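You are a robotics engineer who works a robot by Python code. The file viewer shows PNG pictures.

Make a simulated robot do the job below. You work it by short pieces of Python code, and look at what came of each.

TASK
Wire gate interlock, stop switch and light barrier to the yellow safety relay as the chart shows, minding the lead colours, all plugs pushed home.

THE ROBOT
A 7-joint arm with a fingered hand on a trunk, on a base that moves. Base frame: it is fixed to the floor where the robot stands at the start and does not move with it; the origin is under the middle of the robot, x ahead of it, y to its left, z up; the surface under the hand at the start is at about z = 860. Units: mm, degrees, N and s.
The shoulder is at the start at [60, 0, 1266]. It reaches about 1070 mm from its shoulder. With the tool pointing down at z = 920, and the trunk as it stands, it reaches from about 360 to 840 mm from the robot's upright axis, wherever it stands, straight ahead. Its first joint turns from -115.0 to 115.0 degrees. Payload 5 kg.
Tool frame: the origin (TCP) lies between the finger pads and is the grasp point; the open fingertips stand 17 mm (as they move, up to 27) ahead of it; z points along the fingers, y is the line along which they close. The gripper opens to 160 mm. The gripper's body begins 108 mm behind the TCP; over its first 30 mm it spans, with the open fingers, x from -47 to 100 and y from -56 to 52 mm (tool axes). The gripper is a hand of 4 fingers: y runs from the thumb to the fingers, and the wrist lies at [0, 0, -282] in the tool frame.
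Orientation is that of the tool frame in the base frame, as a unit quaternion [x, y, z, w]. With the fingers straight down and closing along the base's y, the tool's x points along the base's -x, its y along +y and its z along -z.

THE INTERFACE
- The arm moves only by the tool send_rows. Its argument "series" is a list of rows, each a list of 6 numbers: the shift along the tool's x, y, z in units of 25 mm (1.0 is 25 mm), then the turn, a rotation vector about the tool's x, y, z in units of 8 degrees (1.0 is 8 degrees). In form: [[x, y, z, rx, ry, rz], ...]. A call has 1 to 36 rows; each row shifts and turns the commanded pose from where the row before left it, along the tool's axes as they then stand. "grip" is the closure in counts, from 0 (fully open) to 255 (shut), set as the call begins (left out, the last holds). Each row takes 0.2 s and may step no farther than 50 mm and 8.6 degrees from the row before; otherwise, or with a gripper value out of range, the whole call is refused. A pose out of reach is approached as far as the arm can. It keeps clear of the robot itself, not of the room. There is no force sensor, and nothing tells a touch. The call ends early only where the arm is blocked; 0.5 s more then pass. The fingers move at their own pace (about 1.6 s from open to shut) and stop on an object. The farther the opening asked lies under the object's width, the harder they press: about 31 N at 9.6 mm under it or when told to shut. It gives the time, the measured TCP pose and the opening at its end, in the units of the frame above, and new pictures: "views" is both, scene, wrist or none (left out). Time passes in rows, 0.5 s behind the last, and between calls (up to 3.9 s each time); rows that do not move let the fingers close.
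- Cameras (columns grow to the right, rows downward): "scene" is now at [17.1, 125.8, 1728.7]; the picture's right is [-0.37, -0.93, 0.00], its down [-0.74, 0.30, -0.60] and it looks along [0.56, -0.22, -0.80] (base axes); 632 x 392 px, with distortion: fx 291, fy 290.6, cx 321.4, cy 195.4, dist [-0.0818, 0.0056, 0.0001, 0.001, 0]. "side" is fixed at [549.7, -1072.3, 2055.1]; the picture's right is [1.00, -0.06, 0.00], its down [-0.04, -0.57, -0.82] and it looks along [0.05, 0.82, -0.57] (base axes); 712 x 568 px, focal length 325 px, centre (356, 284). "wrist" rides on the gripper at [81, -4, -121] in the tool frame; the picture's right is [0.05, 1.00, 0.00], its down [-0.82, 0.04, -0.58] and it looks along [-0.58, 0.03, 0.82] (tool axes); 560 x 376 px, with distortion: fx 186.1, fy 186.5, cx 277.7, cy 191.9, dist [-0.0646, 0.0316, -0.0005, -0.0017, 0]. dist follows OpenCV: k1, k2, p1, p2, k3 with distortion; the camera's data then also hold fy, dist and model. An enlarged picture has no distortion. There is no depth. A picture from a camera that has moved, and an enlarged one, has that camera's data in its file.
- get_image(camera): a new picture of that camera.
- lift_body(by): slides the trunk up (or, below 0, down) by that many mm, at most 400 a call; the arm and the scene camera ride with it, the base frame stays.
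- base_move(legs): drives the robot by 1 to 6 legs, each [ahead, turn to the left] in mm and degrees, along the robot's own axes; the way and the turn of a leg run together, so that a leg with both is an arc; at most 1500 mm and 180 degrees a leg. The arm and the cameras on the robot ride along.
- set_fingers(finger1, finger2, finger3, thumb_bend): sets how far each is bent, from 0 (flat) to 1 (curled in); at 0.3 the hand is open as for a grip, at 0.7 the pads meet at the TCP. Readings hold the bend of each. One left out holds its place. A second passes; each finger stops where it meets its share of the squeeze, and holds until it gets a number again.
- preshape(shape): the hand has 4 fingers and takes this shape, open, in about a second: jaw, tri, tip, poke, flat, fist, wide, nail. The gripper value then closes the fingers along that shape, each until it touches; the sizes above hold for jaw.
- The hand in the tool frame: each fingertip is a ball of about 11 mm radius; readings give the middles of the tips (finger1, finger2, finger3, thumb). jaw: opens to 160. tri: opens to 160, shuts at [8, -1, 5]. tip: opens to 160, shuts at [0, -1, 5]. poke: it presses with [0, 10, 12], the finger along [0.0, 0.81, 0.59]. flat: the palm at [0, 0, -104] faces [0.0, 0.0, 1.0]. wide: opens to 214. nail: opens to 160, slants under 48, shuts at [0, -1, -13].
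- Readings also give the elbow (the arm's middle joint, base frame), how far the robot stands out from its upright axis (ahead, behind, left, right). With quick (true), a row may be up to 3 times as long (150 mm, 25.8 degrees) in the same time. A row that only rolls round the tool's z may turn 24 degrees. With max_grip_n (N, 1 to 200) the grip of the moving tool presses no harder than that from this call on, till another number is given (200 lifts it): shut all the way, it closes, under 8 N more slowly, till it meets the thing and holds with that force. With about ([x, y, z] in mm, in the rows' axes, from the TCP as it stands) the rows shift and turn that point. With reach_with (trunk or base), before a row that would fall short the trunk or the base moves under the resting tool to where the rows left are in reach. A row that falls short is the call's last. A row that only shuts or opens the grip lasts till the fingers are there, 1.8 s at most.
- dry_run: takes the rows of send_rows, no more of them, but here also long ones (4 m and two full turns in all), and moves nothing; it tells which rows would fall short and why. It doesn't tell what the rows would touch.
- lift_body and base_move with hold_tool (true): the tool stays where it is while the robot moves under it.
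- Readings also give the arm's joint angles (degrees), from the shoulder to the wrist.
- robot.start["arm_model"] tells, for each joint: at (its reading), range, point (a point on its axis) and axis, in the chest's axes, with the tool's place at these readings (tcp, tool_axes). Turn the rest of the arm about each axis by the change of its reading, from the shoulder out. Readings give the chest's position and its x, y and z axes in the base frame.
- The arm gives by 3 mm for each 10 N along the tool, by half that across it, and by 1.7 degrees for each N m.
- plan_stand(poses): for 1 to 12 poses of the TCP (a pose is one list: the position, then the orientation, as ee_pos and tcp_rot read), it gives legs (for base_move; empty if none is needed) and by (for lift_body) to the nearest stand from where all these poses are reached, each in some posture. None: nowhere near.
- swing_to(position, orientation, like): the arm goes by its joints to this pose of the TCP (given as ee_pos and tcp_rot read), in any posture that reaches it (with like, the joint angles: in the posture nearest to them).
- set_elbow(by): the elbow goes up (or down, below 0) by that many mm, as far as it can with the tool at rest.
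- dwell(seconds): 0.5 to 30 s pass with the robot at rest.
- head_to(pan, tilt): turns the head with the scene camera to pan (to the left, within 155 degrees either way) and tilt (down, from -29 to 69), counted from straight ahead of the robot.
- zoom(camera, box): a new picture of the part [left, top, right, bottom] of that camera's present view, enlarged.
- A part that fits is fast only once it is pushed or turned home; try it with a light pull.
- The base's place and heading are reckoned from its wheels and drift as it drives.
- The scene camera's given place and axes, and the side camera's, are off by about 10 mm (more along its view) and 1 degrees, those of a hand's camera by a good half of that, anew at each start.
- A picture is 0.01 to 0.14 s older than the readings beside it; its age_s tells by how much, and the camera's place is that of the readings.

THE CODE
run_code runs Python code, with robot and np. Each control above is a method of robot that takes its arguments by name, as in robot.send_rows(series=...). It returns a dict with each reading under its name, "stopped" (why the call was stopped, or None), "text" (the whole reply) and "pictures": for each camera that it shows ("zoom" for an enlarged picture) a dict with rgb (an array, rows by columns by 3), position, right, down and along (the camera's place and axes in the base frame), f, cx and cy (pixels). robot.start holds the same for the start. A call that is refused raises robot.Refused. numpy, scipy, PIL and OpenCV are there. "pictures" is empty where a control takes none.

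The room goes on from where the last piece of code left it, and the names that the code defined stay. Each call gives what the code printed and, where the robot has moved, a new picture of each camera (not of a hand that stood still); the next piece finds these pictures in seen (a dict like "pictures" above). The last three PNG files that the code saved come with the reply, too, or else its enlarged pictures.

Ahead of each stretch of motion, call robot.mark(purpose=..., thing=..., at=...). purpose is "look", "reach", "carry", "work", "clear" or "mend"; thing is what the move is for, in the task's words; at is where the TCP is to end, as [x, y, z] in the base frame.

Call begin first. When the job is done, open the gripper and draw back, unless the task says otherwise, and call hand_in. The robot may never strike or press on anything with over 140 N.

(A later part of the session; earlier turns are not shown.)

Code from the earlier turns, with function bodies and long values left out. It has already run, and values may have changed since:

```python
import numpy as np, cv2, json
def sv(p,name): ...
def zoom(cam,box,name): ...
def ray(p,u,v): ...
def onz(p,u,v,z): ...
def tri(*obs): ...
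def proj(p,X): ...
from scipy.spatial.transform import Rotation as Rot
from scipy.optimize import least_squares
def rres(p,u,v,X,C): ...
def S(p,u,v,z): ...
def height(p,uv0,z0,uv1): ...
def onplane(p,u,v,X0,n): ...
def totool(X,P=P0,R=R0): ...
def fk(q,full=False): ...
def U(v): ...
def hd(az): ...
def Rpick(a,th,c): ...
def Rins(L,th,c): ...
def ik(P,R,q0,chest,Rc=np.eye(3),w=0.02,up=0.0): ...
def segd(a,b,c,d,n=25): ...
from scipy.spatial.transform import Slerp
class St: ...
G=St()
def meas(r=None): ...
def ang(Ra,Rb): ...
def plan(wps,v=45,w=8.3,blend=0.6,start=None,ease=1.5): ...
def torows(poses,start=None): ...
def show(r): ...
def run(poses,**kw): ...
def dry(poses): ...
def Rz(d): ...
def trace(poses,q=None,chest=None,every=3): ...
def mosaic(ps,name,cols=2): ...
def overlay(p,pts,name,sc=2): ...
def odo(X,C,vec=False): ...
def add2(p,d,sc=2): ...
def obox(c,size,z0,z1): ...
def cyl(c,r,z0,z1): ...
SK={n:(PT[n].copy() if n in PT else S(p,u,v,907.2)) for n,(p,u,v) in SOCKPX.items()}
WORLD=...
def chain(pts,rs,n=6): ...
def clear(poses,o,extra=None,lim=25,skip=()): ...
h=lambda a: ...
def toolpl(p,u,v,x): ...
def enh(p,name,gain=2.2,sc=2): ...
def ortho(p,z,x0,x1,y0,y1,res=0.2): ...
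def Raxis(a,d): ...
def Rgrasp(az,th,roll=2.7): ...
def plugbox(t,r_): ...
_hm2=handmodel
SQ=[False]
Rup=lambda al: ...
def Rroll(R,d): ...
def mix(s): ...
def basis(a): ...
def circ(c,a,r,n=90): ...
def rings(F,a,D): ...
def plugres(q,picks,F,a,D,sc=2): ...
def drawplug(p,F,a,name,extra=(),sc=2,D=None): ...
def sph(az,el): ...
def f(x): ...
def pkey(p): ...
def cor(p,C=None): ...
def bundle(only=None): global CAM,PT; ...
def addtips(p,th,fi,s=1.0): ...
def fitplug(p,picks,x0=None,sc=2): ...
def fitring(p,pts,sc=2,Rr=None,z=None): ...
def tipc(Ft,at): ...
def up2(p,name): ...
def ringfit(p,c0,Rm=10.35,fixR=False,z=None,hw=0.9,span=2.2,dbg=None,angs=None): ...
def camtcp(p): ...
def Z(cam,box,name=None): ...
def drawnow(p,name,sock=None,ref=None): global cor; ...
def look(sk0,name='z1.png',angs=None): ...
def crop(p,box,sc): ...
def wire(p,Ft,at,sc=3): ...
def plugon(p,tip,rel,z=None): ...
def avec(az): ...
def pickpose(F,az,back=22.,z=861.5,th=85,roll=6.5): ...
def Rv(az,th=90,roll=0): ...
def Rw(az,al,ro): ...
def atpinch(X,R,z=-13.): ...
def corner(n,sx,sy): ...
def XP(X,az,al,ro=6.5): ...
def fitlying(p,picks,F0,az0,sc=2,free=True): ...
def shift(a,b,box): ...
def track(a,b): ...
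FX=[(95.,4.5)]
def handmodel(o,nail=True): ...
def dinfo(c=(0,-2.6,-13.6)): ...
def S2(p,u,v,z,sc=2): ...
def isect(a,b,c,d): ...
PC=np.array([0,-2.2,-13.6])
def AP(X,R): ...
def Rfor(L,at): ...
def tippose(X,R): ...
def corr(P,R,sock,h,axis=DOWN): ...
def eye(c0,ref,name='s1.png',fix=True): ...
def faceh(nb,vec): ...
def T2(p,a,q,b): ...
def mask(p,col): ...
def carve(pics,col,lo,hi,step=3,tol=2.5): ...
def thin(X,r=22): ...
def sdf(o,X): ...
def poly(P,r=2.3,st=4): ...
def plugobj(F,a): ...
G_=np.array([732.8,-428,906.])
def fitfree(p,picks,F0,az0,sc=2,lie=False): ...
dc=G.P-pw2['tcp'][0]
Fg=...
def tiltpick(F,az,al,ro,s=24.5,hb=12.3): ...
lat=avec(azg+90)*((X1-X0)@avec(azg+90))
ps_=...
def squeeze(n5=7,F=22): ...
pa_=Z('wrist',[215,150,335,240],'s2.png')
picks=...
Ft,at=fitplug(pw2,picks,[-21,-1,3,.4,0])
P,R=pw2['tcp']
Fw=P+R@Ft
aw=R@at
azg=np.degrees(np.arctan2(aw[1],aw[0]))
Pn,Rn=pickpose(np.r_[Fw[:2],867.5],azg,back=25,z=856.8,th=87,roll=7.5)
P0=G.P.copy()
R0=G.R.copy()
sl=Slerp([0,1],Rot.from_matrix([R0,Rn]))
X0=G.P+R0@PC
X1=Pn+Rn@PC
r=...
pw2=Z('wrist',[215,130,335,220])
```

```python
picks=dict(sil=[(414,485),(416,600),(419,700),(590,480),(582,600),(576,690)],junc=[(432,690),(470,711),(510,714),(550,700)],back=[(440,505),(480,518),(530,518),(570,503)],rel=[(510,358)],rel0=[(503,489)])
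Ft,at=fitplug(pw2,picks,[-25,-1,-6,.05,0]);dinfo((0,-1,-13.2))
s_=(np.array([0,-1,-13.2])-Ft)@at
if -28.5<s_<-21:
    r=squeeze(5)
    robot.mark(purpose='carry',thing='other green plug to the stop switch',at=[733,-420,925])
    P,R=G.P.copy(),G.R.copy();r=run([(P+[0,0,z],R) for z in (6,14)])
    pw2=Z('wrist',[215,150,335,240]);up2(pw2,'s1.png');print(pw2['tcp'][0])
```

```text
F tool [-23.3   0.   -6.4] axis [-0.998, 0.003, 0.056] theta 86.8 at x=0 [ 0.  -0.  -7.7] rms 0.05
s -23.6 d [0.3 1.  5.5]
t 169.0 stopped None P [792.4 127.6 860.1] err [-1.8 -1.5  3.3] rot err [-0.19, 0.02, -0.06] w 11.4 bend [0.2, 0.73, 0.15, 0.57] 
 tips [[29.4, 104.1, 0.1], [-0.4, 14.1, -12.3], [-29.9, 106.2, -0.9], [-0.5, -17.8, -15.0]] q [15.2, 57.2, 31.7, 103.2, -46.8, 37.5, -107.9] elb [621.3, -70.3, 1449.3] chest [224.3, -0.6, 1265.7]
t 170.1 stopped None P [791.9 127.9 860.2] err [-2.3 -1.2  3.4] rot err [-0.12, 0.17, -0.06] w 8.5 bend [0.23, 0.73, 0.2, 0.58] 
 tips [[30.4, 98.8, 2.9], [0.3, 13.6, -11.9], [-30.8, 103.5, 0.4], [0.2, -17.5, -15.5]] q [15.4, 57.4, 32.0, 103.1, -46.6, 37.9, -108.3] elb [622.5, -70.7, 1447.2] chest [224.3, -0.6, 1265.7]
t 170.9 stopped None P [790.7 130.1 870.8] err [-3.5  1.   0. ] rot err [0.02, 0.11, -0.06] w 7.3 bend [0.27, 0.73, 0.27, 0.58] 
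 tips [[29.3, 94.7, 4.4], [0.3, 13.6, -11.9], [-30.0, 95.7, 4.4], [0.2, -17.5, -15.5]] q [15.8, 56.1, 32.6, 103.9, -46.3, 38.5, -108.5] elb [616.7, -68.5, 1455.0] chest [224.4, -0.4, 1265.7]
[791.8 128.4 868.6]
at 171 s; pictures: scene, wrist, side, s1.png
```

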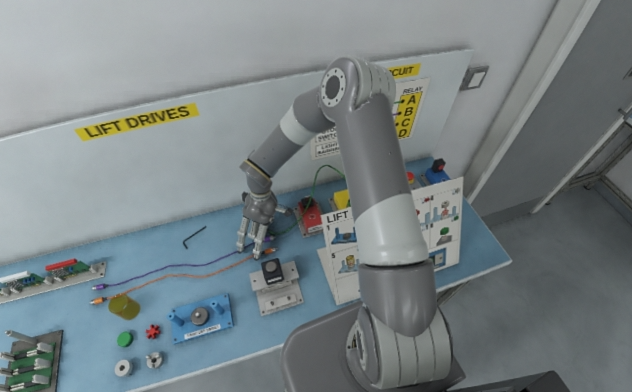

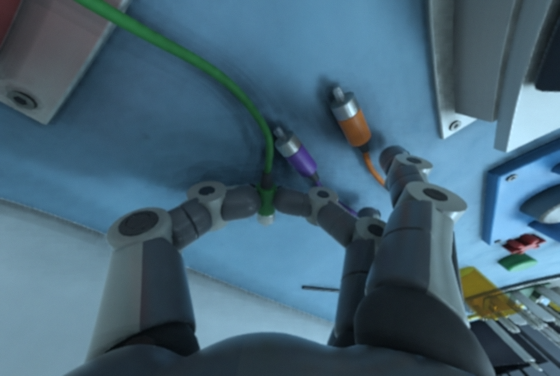

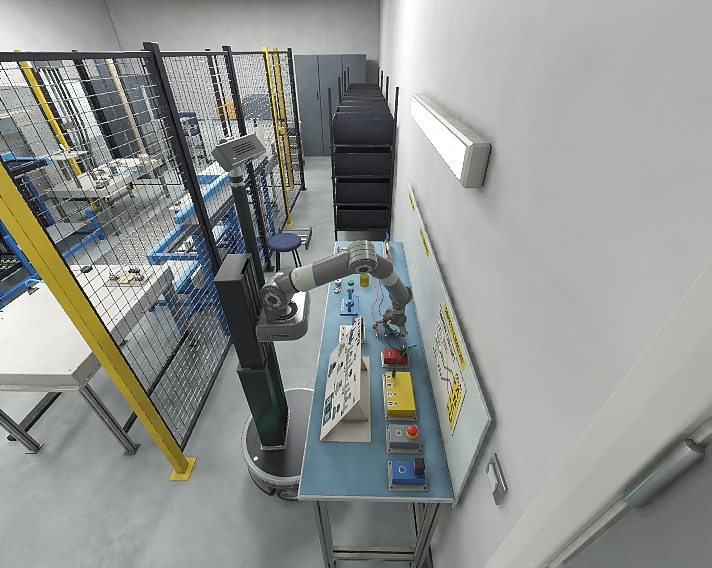

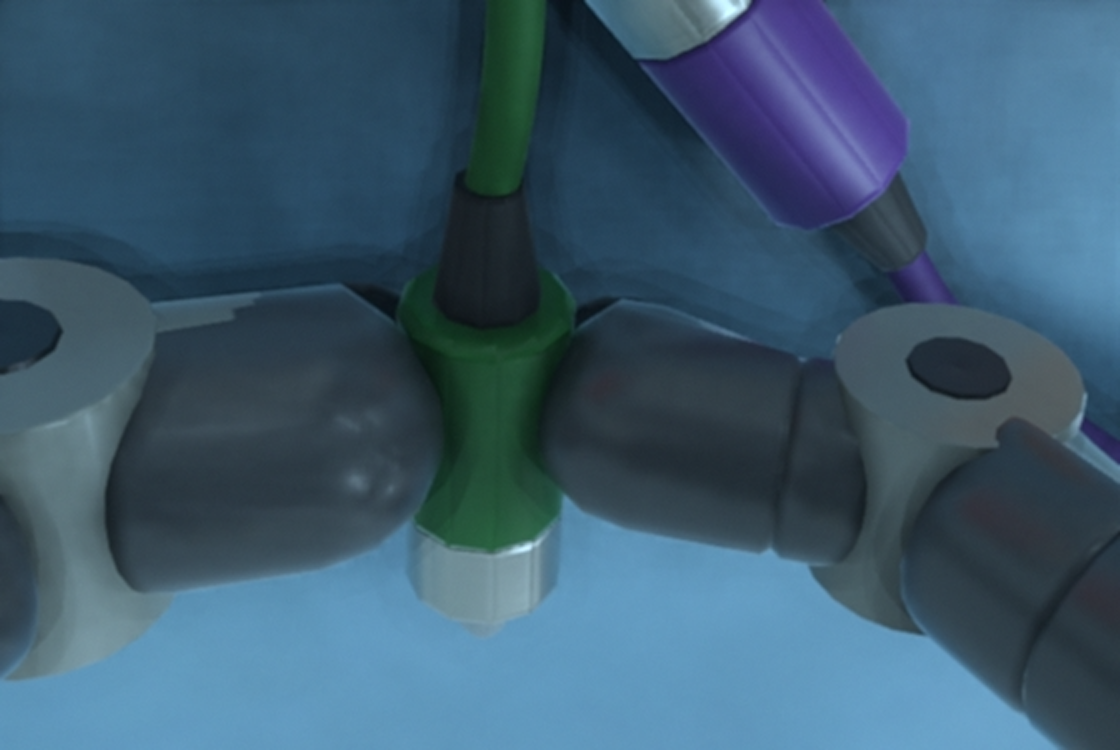

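```python
picks=dict(sil=[(397,315),(577,315),(409,540),(408,570),(563,520),(558,575)],junc=[(418,528),(445,546),(490,552),(535,542)],front=[(416,595),(440,616),(485,625),(527,615),(552,590)],back=[(420,344),(460,358),(500,358),(550,345)],rel=[(492,196)],rel0=[(488,326)],pin=[(483,636)])
Ft,at=fitplug(pw2,picks,[-23,-1,-6,.05,0]);dinfo((0,-2.,-13.5))
for k in('gcab',):WORLD.pop(k)
for k in('greybox','bluebox','estop','sensor'):print(k,WORLD[k][1:4] if WORLD[k][0]!='box' else WORLD[k][1:3])
def handmodel(o,nail=True):
    H=_hm2(o,nail)
    if SQ[0]:
        y,z=FX[0]
        for n,x in(('f1',30),('f3',-30)): H[n]=chain([(x,y,z),(x,y-3,-22),(x,70,-62),(x,38,-108)],[11.5,12.5,13,14])
    return H
SQ[0]=True;FX[0]=(94.5,4.5)
def inspose(sock,lean,th,s=24.5,d=6,h=0):
    a=np.array([-np.sin(np.radians(th)),0,np.cos(np.radians(th))]);n=np.array([a[2],0,-a[0]]);F=np.array([0,-1.5,-13.3])+a*s+n*d;R=Rins(hd(lean),th,-1);return (sock+[0,0,h]-R@F,R)
for th in(62,66,70):
  for a in(-112,-125,-140,-160,-180):
    print(th,a,end=' ');clear([inspose(G_,a,th)],14,lim=10)
Cg=corner('greybox',-1,-1);print(Cg)
for az,al,ro in((223,23,10),(223,27,10),(230,27,10),(216,27,10),(230,27,13)):
    print(az,al,ro,end=' ');clear([AP(Cg+avec(41)*2.5+[0,0,11],Rw(az,al,ro))],14,lim=14)
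```

```text
F tool [-23.5  -1.3  -6.9] axis [-0.998, 0.006, 0.064] theta 86.3 at x=0 [ 0.  -1.4 -8.4] rms 0.13
s -23.9 d [0.3 0.6 5.1]
greybox (array([ 751.2, -429. ,  882.2]), array([55. , 34.5, 22.7]))
bluebox (array([ 741.8, -558.6,  882.1]), array([55. , 30. , 22.6]))
estop (array([ 780., -430.,  919.]), 18, 19.0)
sensor (array([ 776. , -560. ,  928.5]), array([16. , 18. , 28.5]))
62 -112 [(('f2', 'estop'), (0.9, 0)), (('f3', 'greybox'), (3.4, 0)), (('f3', 'sensor'), (5.3, 0))]
62 -125 [(('f3', 'bluebox'), (7.3, 0)), (('f2', 'estop'), (8.3, 0)), (('f3', 'sensor'), (9.4, 0))]
62 -140 [(('f3', 'bluebox'), (-1.3, 0)), (('f3', 'sensor'), (8.8, 0))]
62 -160 [(('f3', 'bluebox'), (-8.3, 0)), (('f3', 'sensor'), (9.4, 0))]
62 -180 [(('wrist', 'card'), (-37.5, 0)), (('f3', 'bluebox'), (-7.7, 0)), (('palm', 'rib-368'), (-4.9, 0)), (('f1', 'sensor'), (7.4, 0))]
66 -112 [(('f2', 'estop'), (1.1, 0)), (('f3', 'greybox'), (2.9, 0)), (('f3', 'sensor'), (5.2, 0))]
66 -125 [(('f3', 'bluebox'), (5.6, 0)), (('f2', 'estop'), (8.4, 0)), (('f3', 'sensor'), (9.5, 0))]
66 -140 [(('f3', 'bluebox'), (-1.1, 0)), (('f3', 'sensor'), (9.4, 0))]
66 -160 [(('f3', 'bluebox'), (-8.6, 0)), (('f3', 'sensor'), (9.5, 0))]
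66 -180 [(('wrist', 'card'), (-36.7, 0)), (('f3', 'bluebox'), (-7.7, 0)), (('palm', 'rib-368'), (-6.7, 0)), (('wrist', 'rib-368'), (7.5, 0)), (('f1', 'sensor'), (8.2, 0))]
70 -112 [(('f2', 'estop'), (1.3, 0)), (('block', 'bluebox'), (2.2, 0)), (('f3', 'greybox'), (2.7, 0)), (('f3', 'sensor'), (5.3, 0)), (('f3', 'bluebox'), (6.8, 0))]
70 -125 [(('f3', 'bluebox'), (3.3, 0)), (('f2', 'estop'), (8.5, 0)), (('f3', 'greybox'), (9.4, 0)), (('f3', 'sensor'), (9.8, 0))]
70 -140 [(('f3', 'bluebox'), (-1.2, 0))]
70 -160 [(('f3', 'bluebox'), (-8.4, 0)), (('f3', 'sensor'), (9.5, 0))]
70 -180 [(('wrist', 'card'), (-38.9, 0)), (('palm', 'rib-368'), (-8.5, 0)), (('f3', 'bluebox'), (-7.7, 0)), (('wrist', 'rib-368'), (1.8, 0)), (('f1', 'sensor'), (9.1, 0))]
[ 694.3 -460.2  904.8]
223 23 10 [(('thumb', 'greybox'), (1.4, 0)), (('f1', 'bluebox'), (1.4, 0)), (('f2', 'greybox'), (7.0, 0)), (('f3', 'sensor'), (9.6, 0)), (('f3', 'bluebox'), (11.5, 0)), (('f1', 'sensor'), (12.8, 0))]
223 27 10 [(('f1', 'bluebox'), (-0.2, 0)), (('thumb', 'greybox'), (1.4, 0)), (('f2', 'greybox'), (7.1, 0)), (('f3', 'sensor'), (8.8, 0)), (('f1', 'sensor'), (11.2, 0)), (('f3', 'bluebox'), (13.9, 0))]
230 27 10 [(('f3', 'sensor'), (0.8, 0)), (('thumb', 'greybox'), (2.5, 0)), (('f2', 'greybox'), (6.0, 0)), (('f1', 'bluebox'), (10.6, 0)), (('f1', 'estop'), (12.0, 0)), (('f3', 'bluebox'), (13.9, 0))]
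216 27 10 [(('f1', 'bluebox'), (-10.2, 0)), (('thumb', 'greybox'), (0.2, 0)), (('f1', 'sensor'), (1.2, 0)), (('f2', 'greybox'), (8.2, 0)), (('f3', 'bluebox'), (13.9, 0))]
230 27 13 [(('thumb', 'greybox'), (1.9, 0)), (('f3', 'sensor'), (2.3, 0)), (('f2', 'greybox'), (6.7, 0)), (('f1', 'bluebox'), (10.6, 0)), (('f1', 'estop'), (13.8, 0))]
at 171 s; pictures: none, as the robot has not moved
```

```python
Rh=Rw(226,20,11);Xc=Cg+np.array([2,2,0])+avec(41)*2.5
W10=[(G.P+[0,0,45.],G.R),XP([815,70,1040],32,10,6),XP([825,-70,1170],2,18,5),XP([812,-220,1200],-38,20,5),XP([770,-350,1130],-85,20,7),XP([715,-440,1020],-126,20,10),AP(Xc+[0,0,45],Rh)]
p10=plan(W10,v=42,w=8.3,blend=0.8,ease=2);print(len(p10));clear(p10,14,lim=30);q=trace(p10,every=3);dry(p10)
```

```text
28
[(('f3', 'sensor'), (6.3, 27)), (('f1', 'o1rel'), (9.3, 0)), (('f3', 'chart'), (11.2, 15)), (('f3', 'wall'), (12.0, 15)), (('f1', 'table'), (16.3, 0)), (('f1', 'o1'), (17.8, 0)), (('f3', 'table'), (19.5, 0)), (('f2', 'p1'), (19.6, 0)), (('thumb', 'table'), (20.0, 0)), (('f1', 'sensor'), (20.7, 27)), (('f2', 'table'), (22.6, 0)), (('f2', 'p1rel'), (23.7, 0)), (('thumb', 'greybox'), (29.4, 27))]
0 [794. 129. 881.] [  16.   55.   33.  104.  -46.   40. -110.] e0.0 elb [ 613.  -73. 1460.] card 197
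3 [808.  93. 986.] [  24.   41.   36.  109.  -35.   41. -113.] e0.0 elb [ 548.  -92. 1537.] card 199
6 [ 821.   16. 1080.] [  34.   27.   37.  114.  -21.   40. -113.] e0.0 elb [ 465.  -94. 1597.] card 190
9 [ 827.  -79. 1156.] [  42.   16.   34.  114.  -13.   41. -108.] e0.0 elb [ 403.  -77. 1628.] card 211
12 [ 821. -172. 1178.] [ 45.  14.  29. 112. -19.  41. -86.] e0.0 elb [ 388.  -77. 1633.] card 217
15 [ 806. -254. 1170.] [ 46.  16.  26. 111. -30.  41. -59.] e0.0 elb [ 395.  -92. 1627.] card 207
18 [ 783. -323. 1134.] [ 46.  22.  22. 109. -43.  42. -30.] e0.0 elb [ 417. -119. 1611.] card 182
21 [ 754. -384. 1082.] [ 46.  29.  18. 106. -53.  44.  -2.] e0.0 elb [ 446. -153. 1585.] card 155
24 [ 719. -438. 1013.] [ 47.  39.  14. 101. -59.  46.  22.] e0.0 elb [ 478. -194. 1542.] card 133
27 [ 698. -463.  938.] [ 47.  48.  11.  97. -64.  43.  38.] e0.0 elb [ 504. -226. 1494.] card 127
28 every row is in reach
fingertips at the last pose, as now bent (base frame): [[785.0, -512.0, 942.0], [708.0, -469.0, 952.0], [743.0, -550.0, 962.0], [686.0, -447.0, 948.0]]
at 171 s; pictures: scene, wrist, side
```

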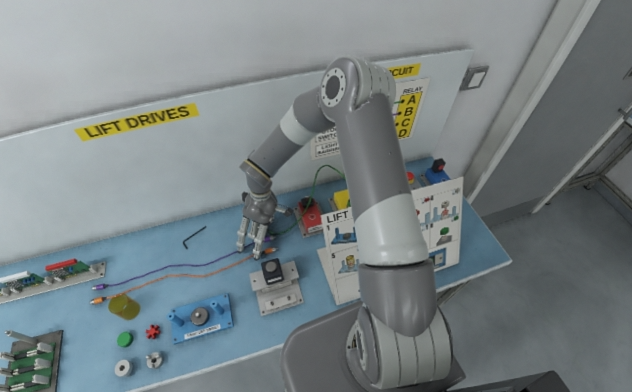

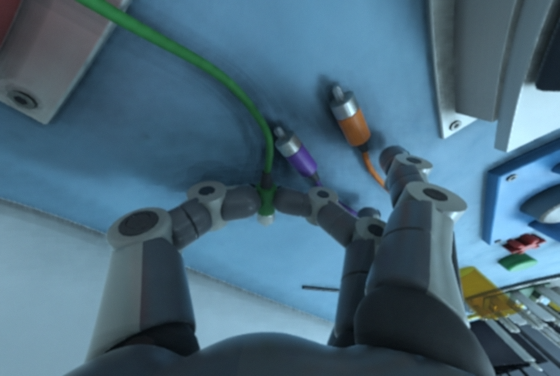

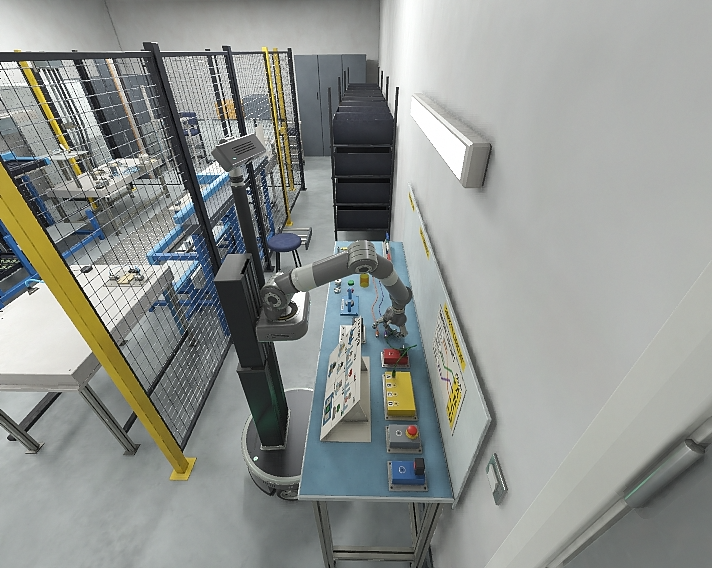

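```python
W10=[(G.P+[0,0,45.],G.R),XP([812,70,1040],32,10,6),XP([818,-70,1170],2,18,5),XP([796,-220,1200],-38,20,5),XP([757,-350,1130],-85,20,7),XP([708,-440,1025],-127,20,10),AP(Xc+[0,0,54],Rh)]
p10=plan(W10,v=42,w=8.3,blend=0.8,ease=2);clear(p10[2:],14,lim=25)
pref=pw2;r=run(p10)
pw2=Z('wrist',[215,150,335,240]);print(shift(pref,pw2,(215,85,275,180)),shift(pref,pw2,(210,255,280,300)),pw2['tcp'][0])
pw3=Z('wrist',[200,20,480,230]);up2(pw3,'s1.png')
pd=Z('side',[350,360,470,490],'s2.png')
```

```text
[(('f3', 'sensor'), (10.4, 25)), (('f1', 'sensor'), (20.7, 25))]
t 177.1 stopped None P [ 696.8 -465.2  945. ] err [-1.5 -2.1 -1.7] rot err [0.21, 0.17, -0.13] w 7.1 bend [0.27, 0.74, 0.27, 0.58] 
 tips [[29.3, 94.7, 4.4], [0.3, 13.6, -11.9], [-30.0, 95.7, 4.4], [0.2, -17.5, -15.5]] q [34.3, 47.2, -6.4, 97.3, -42.0, 36.5, 25.8] elb [541.7, -179.8, 1499.3] chest [225.7, -0.1, 1265.8]
(-0.25, 0.5, 0.68) (-20.0, -3.5, 0.6) [ 696.6 -466.6  944.1]
at 177 s; pictures: scene, wrist, side, s1.png, s2.png
```

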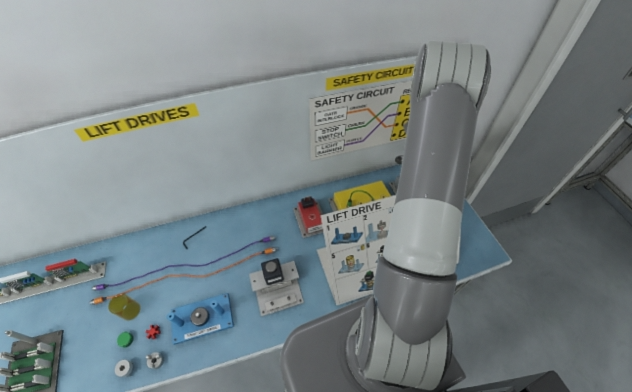

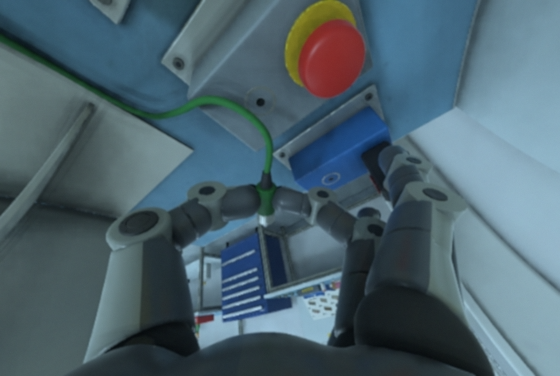

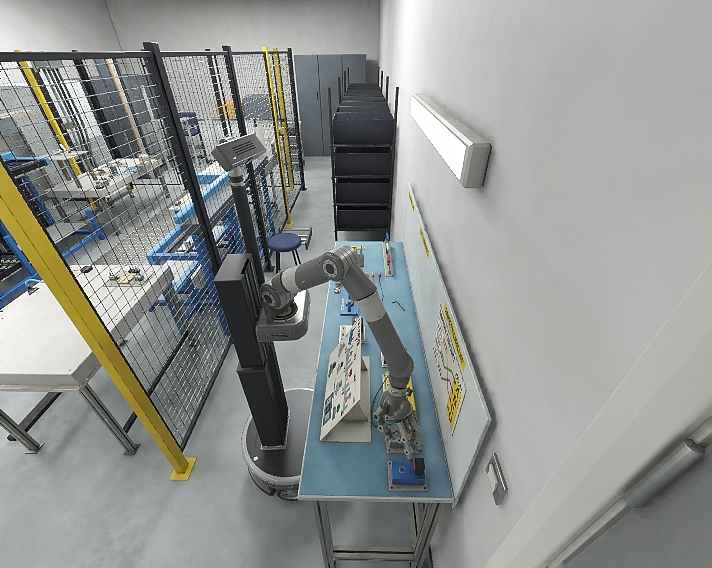

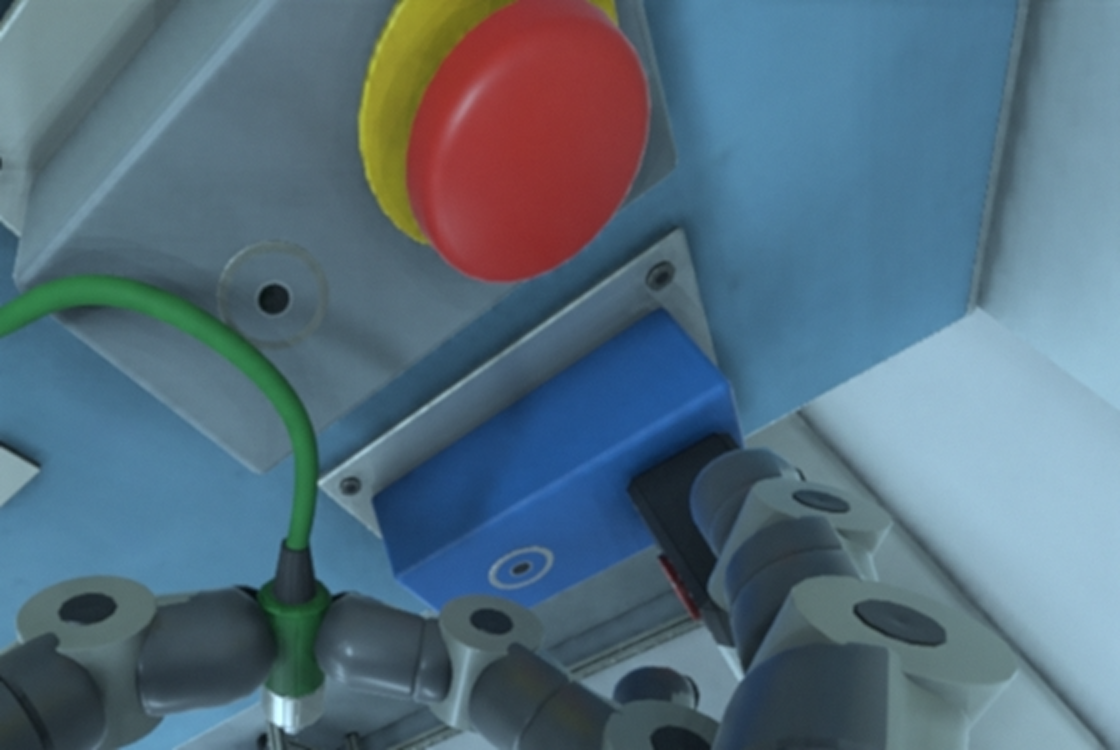

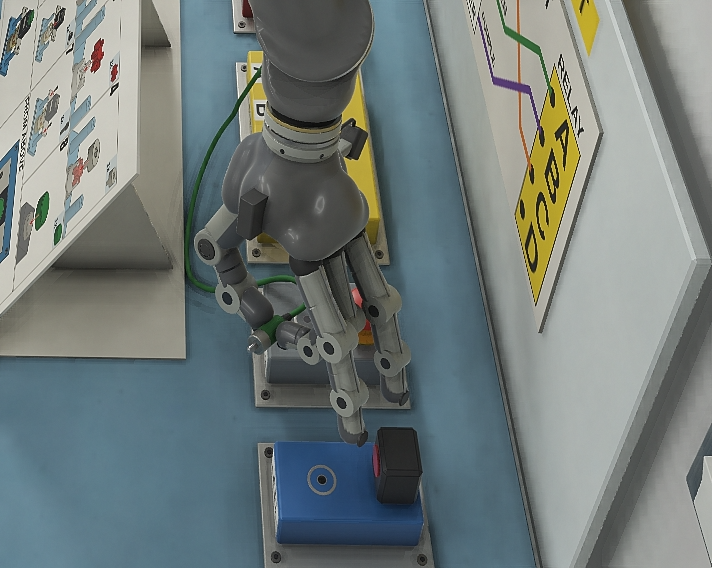

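```python
P,R=pw3['tcp'];print(P,G.P);dc=G.P-P
cg,*i_=ringfit(pw3,G_,Rm=10.0,fixR=True);print('grey',cg,i_)
cb,*i_=ringfit(pw3,SK['blue']+[0,0,1],Rm=10.0,fixR=True);print('blue',cb,i_)
zt_=905.7
e=[S2(pw3,*x,zt_) for x in[(70,330),(250,467),(500,297),(325,425)]];Cg=isect(*e);print('grey FR',Cg,'BR',S2(pw3,675,168,zt_),'FL',S2(pw3,17,275,zt_),'hole',S2(pw3,274,299,zt_))
print('blue FL',S2(pw3,397,577,zt_),'BL',S2(pw3,728,382,zt_),'hole',S2(pw3,520,568,zt_),'sensor base',S2(pw3,629,487,zt_),S2(pw3,722,433,zt_))
for z in(926,930,934):
    pts=np.array([S2(pw3,*x,z)[:2] for x in[(408,170),(430,95),(480,25),(600,8),(640,60),(649,115),(620,208),(560,265),(500,281),(440,252)]]);s=least_squares(lambda x:np.linalg.norm(pts-x[:2],axis=1)-x[2],[780,-430,18]);print(z,s.x)
pts=np.array([S2(pw3,*x,zt_+1)[:2] for x in[(400,3),(372,55),(360,130),(372,190),(400,230),(612,3)]]);s=least_squares(lambda x:np.linalg.norm(pts-x[:2],axis=1)-x[2],[780,-430,18]);print('yellow',s.x)
for z in(950,957):print('sensor top',z,[S(pd,*x,z).round(0)[:2].tolist() for x in[(379,428),(416,428),(423,456),(384,456)]])
print('sensor base side',S(pd,380,503,zt_),S(pd,416,503,zt_),'blue hole side',S(pd,321,480,zt_))
up2(pw2,'s1.png')
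```

```text
[ 696.6 -466.6  944.2] [ 698.3 -463.1  946.7]
grey [ 734.5 -426.   909.5] [10.0, 45, 0.198]
blue [ 724.2 -556.   905.8] [10.0, 49, 0.181]
grey FR [ 698.2 -457.3  905.7] BR [ 803.6 -465.6  905.7] FL [ 704.9 -391.2  905.7] hole [ 733.5 -428.1  905.7]
blue FL [ 694.5 -523.5  905.7] BL [ 799.2 -530.5  905.7] hole [ 724.1 -556.1  905.7] sensor base [ 765.9 -548.2  905.7] [ 793.4 -549.2  905.7]
926 [ 781.1 -431.4   18.4]
930 [ 780.7 -429.    17.7]
934 [ 780.4 -426.6   17. ]
yellow [ 780.9 -431.4   21.8]
sensor top 950 [[766.0, -543.0], [794.0, -545.0], [795.0, -565.0], [766.0, -564.0]]
sensor top 957 [[765.0, -546.0], [793.0, -548.0], [794.0, -569.0], [765.0, -567.0]]
sensor base side [ 764.3 -577.3  905.7] [ 791.6 -579.   905.7] blue hole side [ 722.3 -558.   905.7]
at 177 s; pictures: s1.png
```

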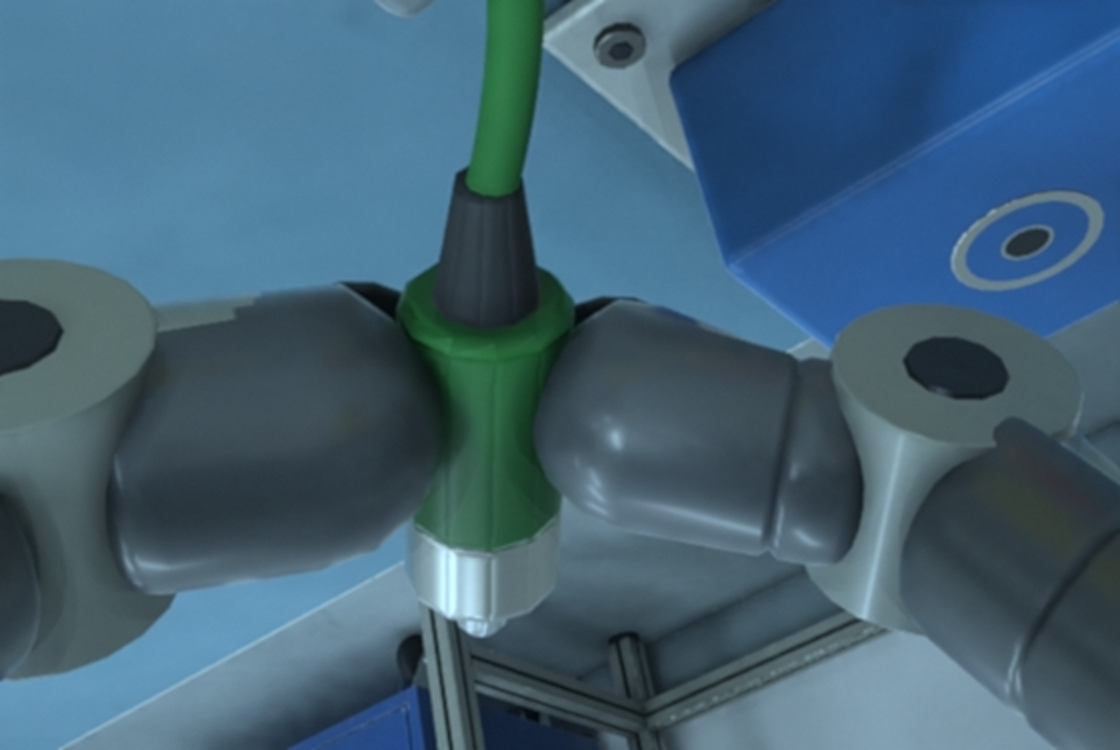

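```python
RB=WORLD['redbox'][3]
WORLD['greybox']=('box',np.r_[(Cg+hd(0)*53+hd(90)*32)[:2],882.6],np.array([53,32,23.1]),RB)
WORLD['bluebox']=('box',np.r_[(np.array([693.5,-523.5,0])+hd(0)*53-hd(90)*31)[:2],882.6],np.array([53,31,23.1]),RB)
WORLD['sensor']=('box',np.array([779.5,-562,930.]),np.array([14.5,16.5,26.]),RB);WORLD['estop']=('cyl',np.array([781,-431.4,921.]),18.7,16.)
G_=np.array([733.5,-428.1,905.7]);B_=np.array([724,-556.3,905.7])
FX[0]=(99,3)
for az,al,ro in((224,26,11),(227,26,11),(230,26,11),(227,30,11)):
    print(az,al,ro,end=' ');clear([AP(Cg+avec(41)*3+[0,0,11],Rw(az,al,ro))],14,lim=16)
FX[0]=(94.5,4.5)
for th in(63,68):
  for a in(-120,-125,-130):
    print(th,a,end=' ');clear([inspose(G_,a,th)],14,lim=14)
```

```text
224 26 11 [(('f1', 'bluebox'), (0.9, 0)), (('thumb', 'greybox'), (1.1, 0)), (('f3', 'sensor'), (6.7, 0)), (('f2', 'greybox'), (6.9, 0))]
227 26 11 [(('thumb', 'greybox'), (1.5, 0)), (('f3', 'sensor'), (3.1, 0)), (('f1', 'bluebox'), (5.6, 0)), (('f2', 'greybox'), (6.5, 0)), (('f1', 'estop'), (14.3, 0))]
230 26 11 [(('f3', 'sensor'), (-0.7, 0)), (('thumb', 'greybox'), (2.0, 0)), (('f2', 'greybox'), (6.0, 0)), (('f1', 'bluebox'), (10.5, 0)), (('f1', 'estop'), (11.4, 0))]
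227 30 11 [(('thumb', 'greybox'), (1.5, 0)), (('f3', 'sensor'), (3.0, 0)), (('f1', 'bluebox'), (3.8, 0)), (('f2', 'greybox'), (6.5, 0)), (('f1', 'estop'), (11.0, 0))]
63 -120 [(('f2', 'estop'), (4.4, 0)), (('f3', 'bluebox'), (6.9, 0)), (('f3', 'greybox'), (10.4, 0)), (('f3', 'sensor'), (12.7, 0)), (('thumb', 'greybox'), (12.8, 0)), (('f2', 'greybox'), (13.1, 0))]
63 -125 [(('f3', 'bluebox'), (4.4, 0)), (('f2', 'estop'), (7.1, 0)), (('thumb', 'greybox'), (12.8, 0)), (('f2', 'greybox'), (13.1, 0)), (('f3', 'sensor'), (14.0, 0))]
63 -130 [(('f3', 'bluebox'), (1.9, 0)), (('f2', 'estop'), (9.5, 0)), (('thumb', 'greybox'), (12.8, 0)), (('f2', 'greybox'), (13.1, 0))]
68 -120 [(('f3', 'bluebox'), (3.9, 0)), (('f2', 'estop'), (4.6, 0)), (('f3', 'greybox'), (8.7, 0)), (('thumb', 'greybox'), (12.8, 0)), (('f3', 'sensor'), (13.1, 0)), (('f2', 'greybox'), (13.2, 0))]
68 -125 [(('f3', 'bluebox'), (2.1, 0)), (('f2', 'estop'), (7.3, 0)), (('thumb', 'greybox'), (12.8, 0)), (('f2', 'greybox'), (13.2, 0)), (('f3', 'greybox'), (13.6, 0))]
68 -130 [(('f3', 'bluebox'), (0.4, 0)), (('f2', 'estop'), (9.6, 0)), (('thumb', 'greybox'), (12.8, 0)), (('f2', 'greybox'), (13.2, 0))]
at 177 s; pictures: none, as the robot has not moved
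```

```python
Xs=Cg+dc+avec(41)*3+avec(131)*0.3
R1=Rw(225.5,20,11);R2=Rw(225.5,28,11)
robot.mark(purpose='work',thing='other green plug, seated in the pinch on the box corner',at=[float(a) for a in AP(Xs+[0,0,10],R2)[0]])
r=run(plan([AP(Xs+[0,0,27],R1),AP(Xs+[0,0,14.5],R1)],v=11,blend=0.3,ease=1.2))
r=run([AP(Xs+[0,0,14],R1)]+plan([AP(Xs+[0,0,6.8],R2)],v=2.5,w=2.7,blend=0,ease=0),max_grip_n=4)
pw2=Z('wrist',[215,150,335,240]);up2(pw2,'s1.png');print(pw2['tcp'][0])
pd=Z('side',[375,415,435,475],'s2.png')
```

```text
t 178.7 stopped None P [ 700.1 -460.2  911.8] err [-1.9 -2.   1.2] rot err [0.16, 0.19, -0.04] w 7.1 bend [0.27, 0.74, 0.27, 0.58] 
 tips [[29.3, 94.7, 4.4], [0.3, 13.6, -11.9], [-30.0, 95.7, 4.4], [0.2, -17.5, -15.5]] q [32.8, 51.1, -7.5, 96.3, -41.8, 33.7, 29.3] elb [556.9, -179.8, 1478.1] chest [225.5, -0.1, 1265.8]
t 180.0 stopped None P [ 698.2 -461.4  907.3] err [-2.5 -2.1  3.7] rot err [0.14, -0.09, -0.02] w 9.4 bend [0.24, 0.73, 0.25, 0.58] 
 tips [[30.3, 97.7, 3.6], [0.4, 13.8, -11.5], [-30.2, 96.8, 2.8], [0.2, -17.5, -15.5]] q [25.0, 54.8, -13.7, 94.0, -45.2, 38.2, 34.9] elb [586.1, -150.0, 1460.5] chest [224.7, -0.3, 1265.4]
[ 697.6 -462.6  907.3]
at 180 s; pictures: scene, wrist, side, s1.png, s2.png
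```

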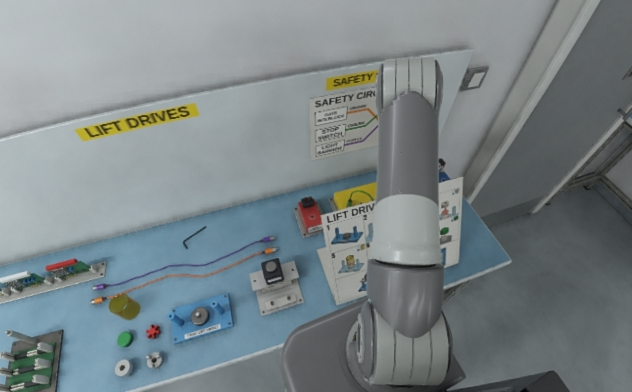

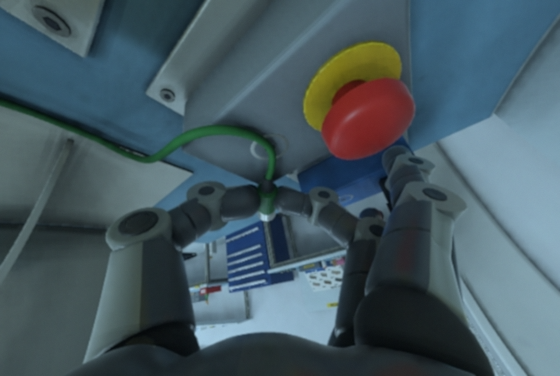

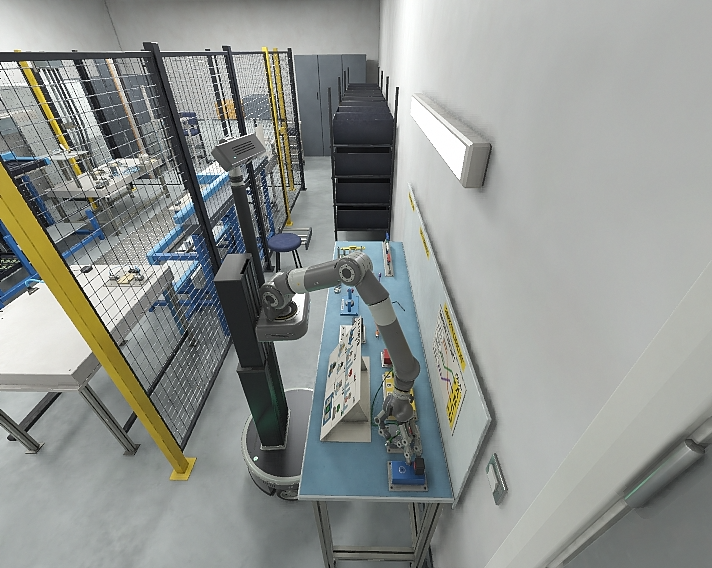

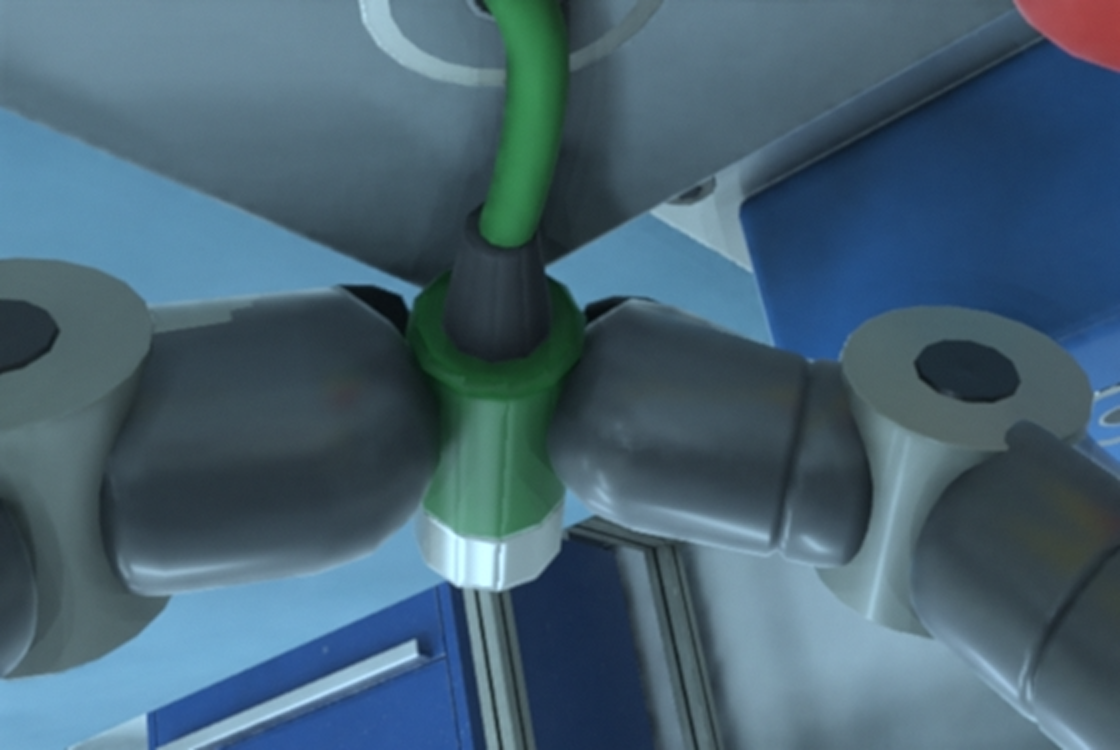

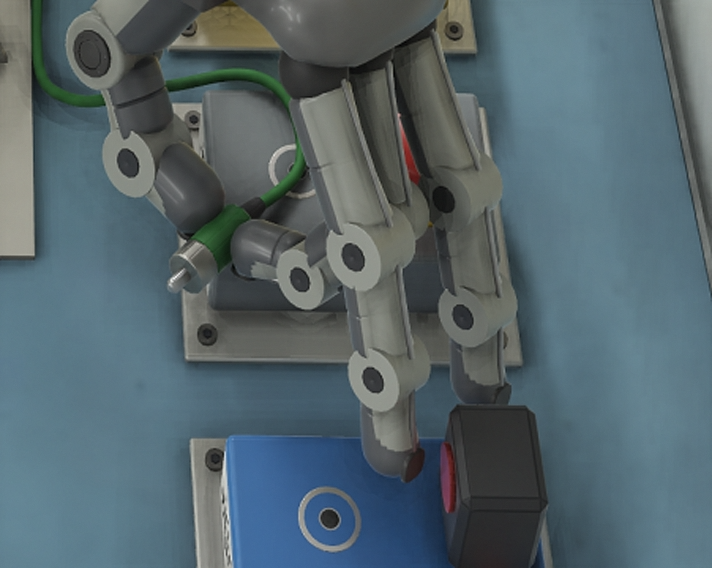

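```python
picks=dict(sil=[(409,335),(585,335),(417,535),(564,520)],junc=[(425,512),(460,537),(505,538),(540,522)],front=[(428,566),(460,588),(500,591),(540,578),(560,552)],back=[(425,378),(462,399),(510,399),(555,386)],rel=[(505,248),(482,238),(530,240)],rel0=[(495,361),(455,345),(538,348)])
Ft,at=fitplug(pw2,picks,[-21,-1,-1,.3,0]);dinfo((0,-1.9,-13.5));drawnow(pw2,'s1.png')
e=[S2(pw2,*x,905.7) for x in[(1,107),(415,283),(1010,14),(548,264)]];c=isect(*e);P,R=pw2['tcp'];print('corner',c,'pinch',P+R@PC,'along',(P+R@PC-c)@avec(43),'lat',(P+R@PC-c)@avec(133),'axis',(R@at).round(3).tolist())
```

```text
F tool [-22.2  -0.9  -2.1] axis [-0.954, -0.014, 0.299] theta 72.6 at x=0 [ 0.  -0.6 -9. ] rms 0.23
s -24.6 d [1.3 1.4 4.1]
corner [ 698.9 -457.   905.7] pinch [ 698.9 -454.9  918.7] along 1.464767672320843 lat 1.4961429044977126 axis [-0.724, -0.666, 0.178]
at 180 s; pictures: s1.png
```

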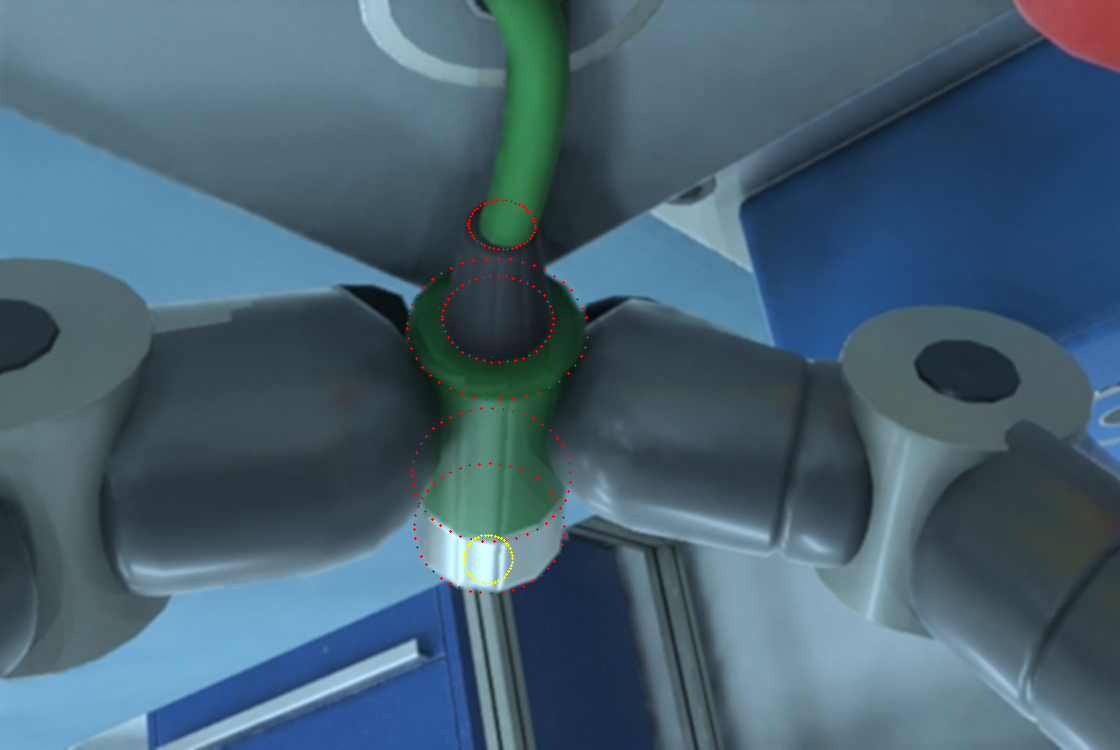

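```python
pref=pw2
r=run([(G.P-[0,0,z],G.R) for z in (1.3,2.5,2.5)])
pw2=Z('wrist',[215,150,335,240]);up2(pw2,'s1.png');print(pw2['tcp'][0]);print(shift(pref,pw2,(225,105,280,200)),shift(pref,pw2,(215,250,280,298)))
```

```text
t 180.8 stopped None P [ 697.9 -461.4  906.8] err [-2.8 -2.1  5.7] rot err [0.14, -0.09, -0.02] w 9.9 bend [0.2, 0.73, 0.2, 0.58] 
 tips [[30.5, 103.6, 0.4], [0.4, 13.8, -11.5], [-30.2, 103.4, -0.1], [1.3, -17.7, -16.0]] q [25.0, 54.9, -13.8, 93.9, -45.2, 38.2, 35.0] elb [587.5, -152.7, 1459.3] chest [224.4, 0.0, 1265.5]
[ 695.9 -462.2  907.7]
(2.75, 2.5, 0.97) (2.0, 0.0, 0.98)
at 181 s; pictures: scene, wrist, side, s1.png
```

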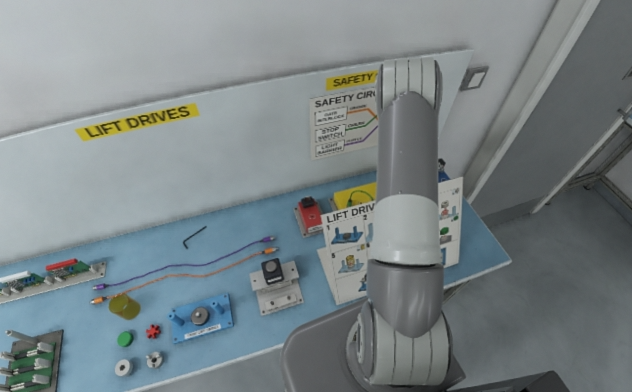

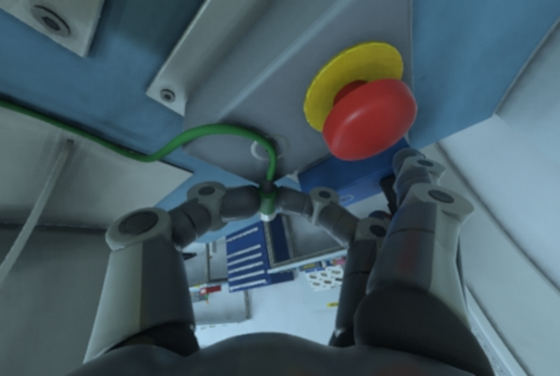

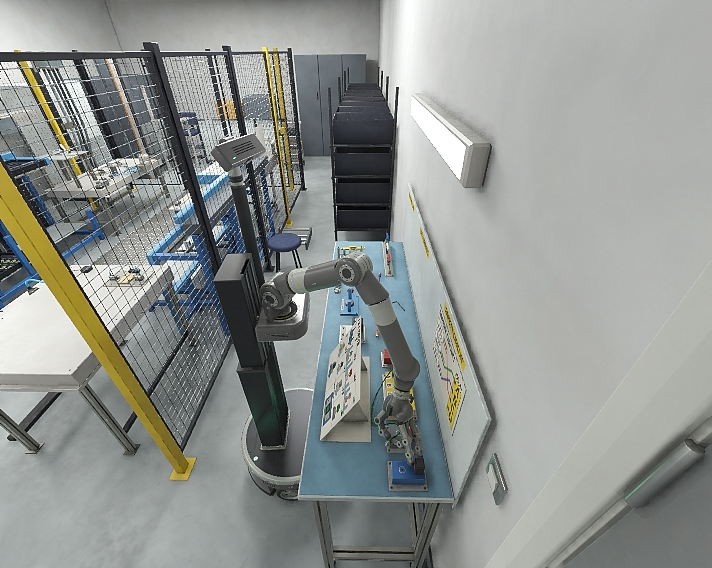

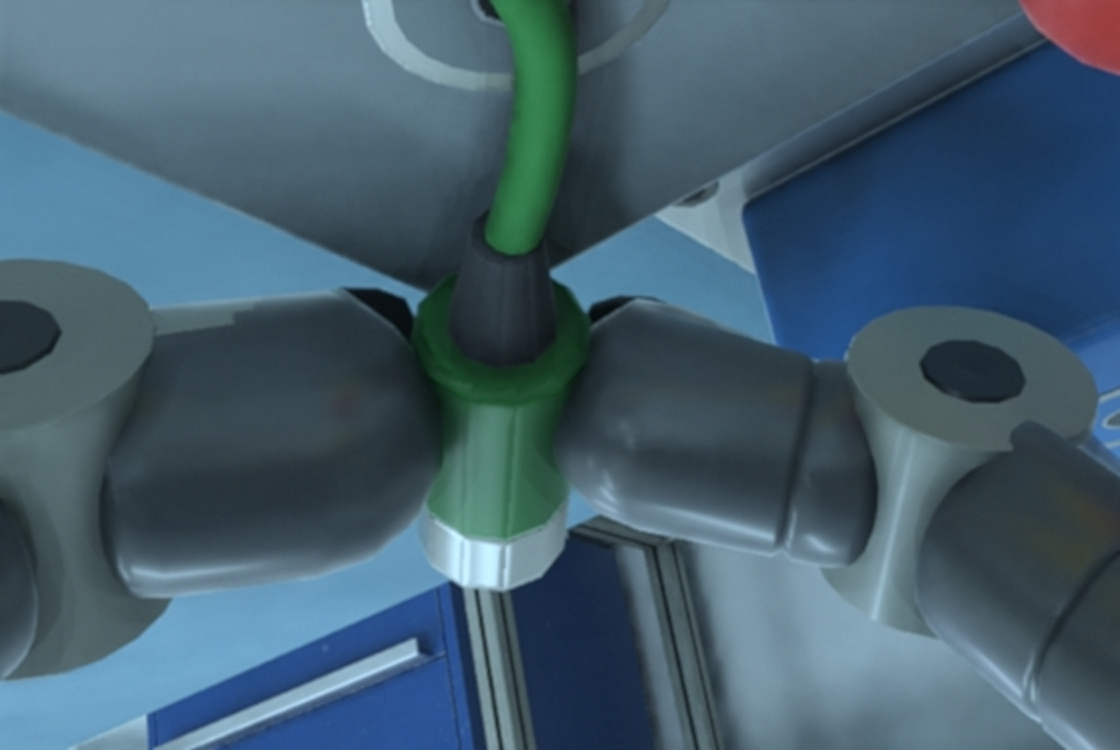

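```python
r=run([(G.P+avec(225.5)*s+[0,0,z],G.R) for s,z in ((1.7,0.3),(3.4,0.8))])
pw2=Z('wrist',[215,150,335,240]);up2(pw2,'s1.png');print(pw2['tcp'][0]);print(shift(pref,pw2,(225,105,280,200)),shift(pref,pw2,(215,250,280,298)))
```

```text
t 181.5 stopped None P [ 697.3 -462.9  906.7] err [-1.  -1.2  4.8] rot err [0.16, -0.07, 0.08] w 10.3 bend [0.19, 0.73, 0.19, 0.88] 
 tips [[30.5, 103.6, 0.4], [0.4, 13.8, -11.5], [-30.3, 105.3, 0.2], [1.3, -17.7, -16.0]] q [25.1, 54.8, -13.8, 94.1, -45.2, 37.9, 34.9] elb [589.6, -152.2, 1456.1] chest [225.1, 0.0, 1265.3]
[ 696.8 -463.1  905.8]
(2.75, 2.0, 0.89) (2.25, -3.75, 0.94)
at 182 s; pictures: scene, wrist, side, s1.png
```

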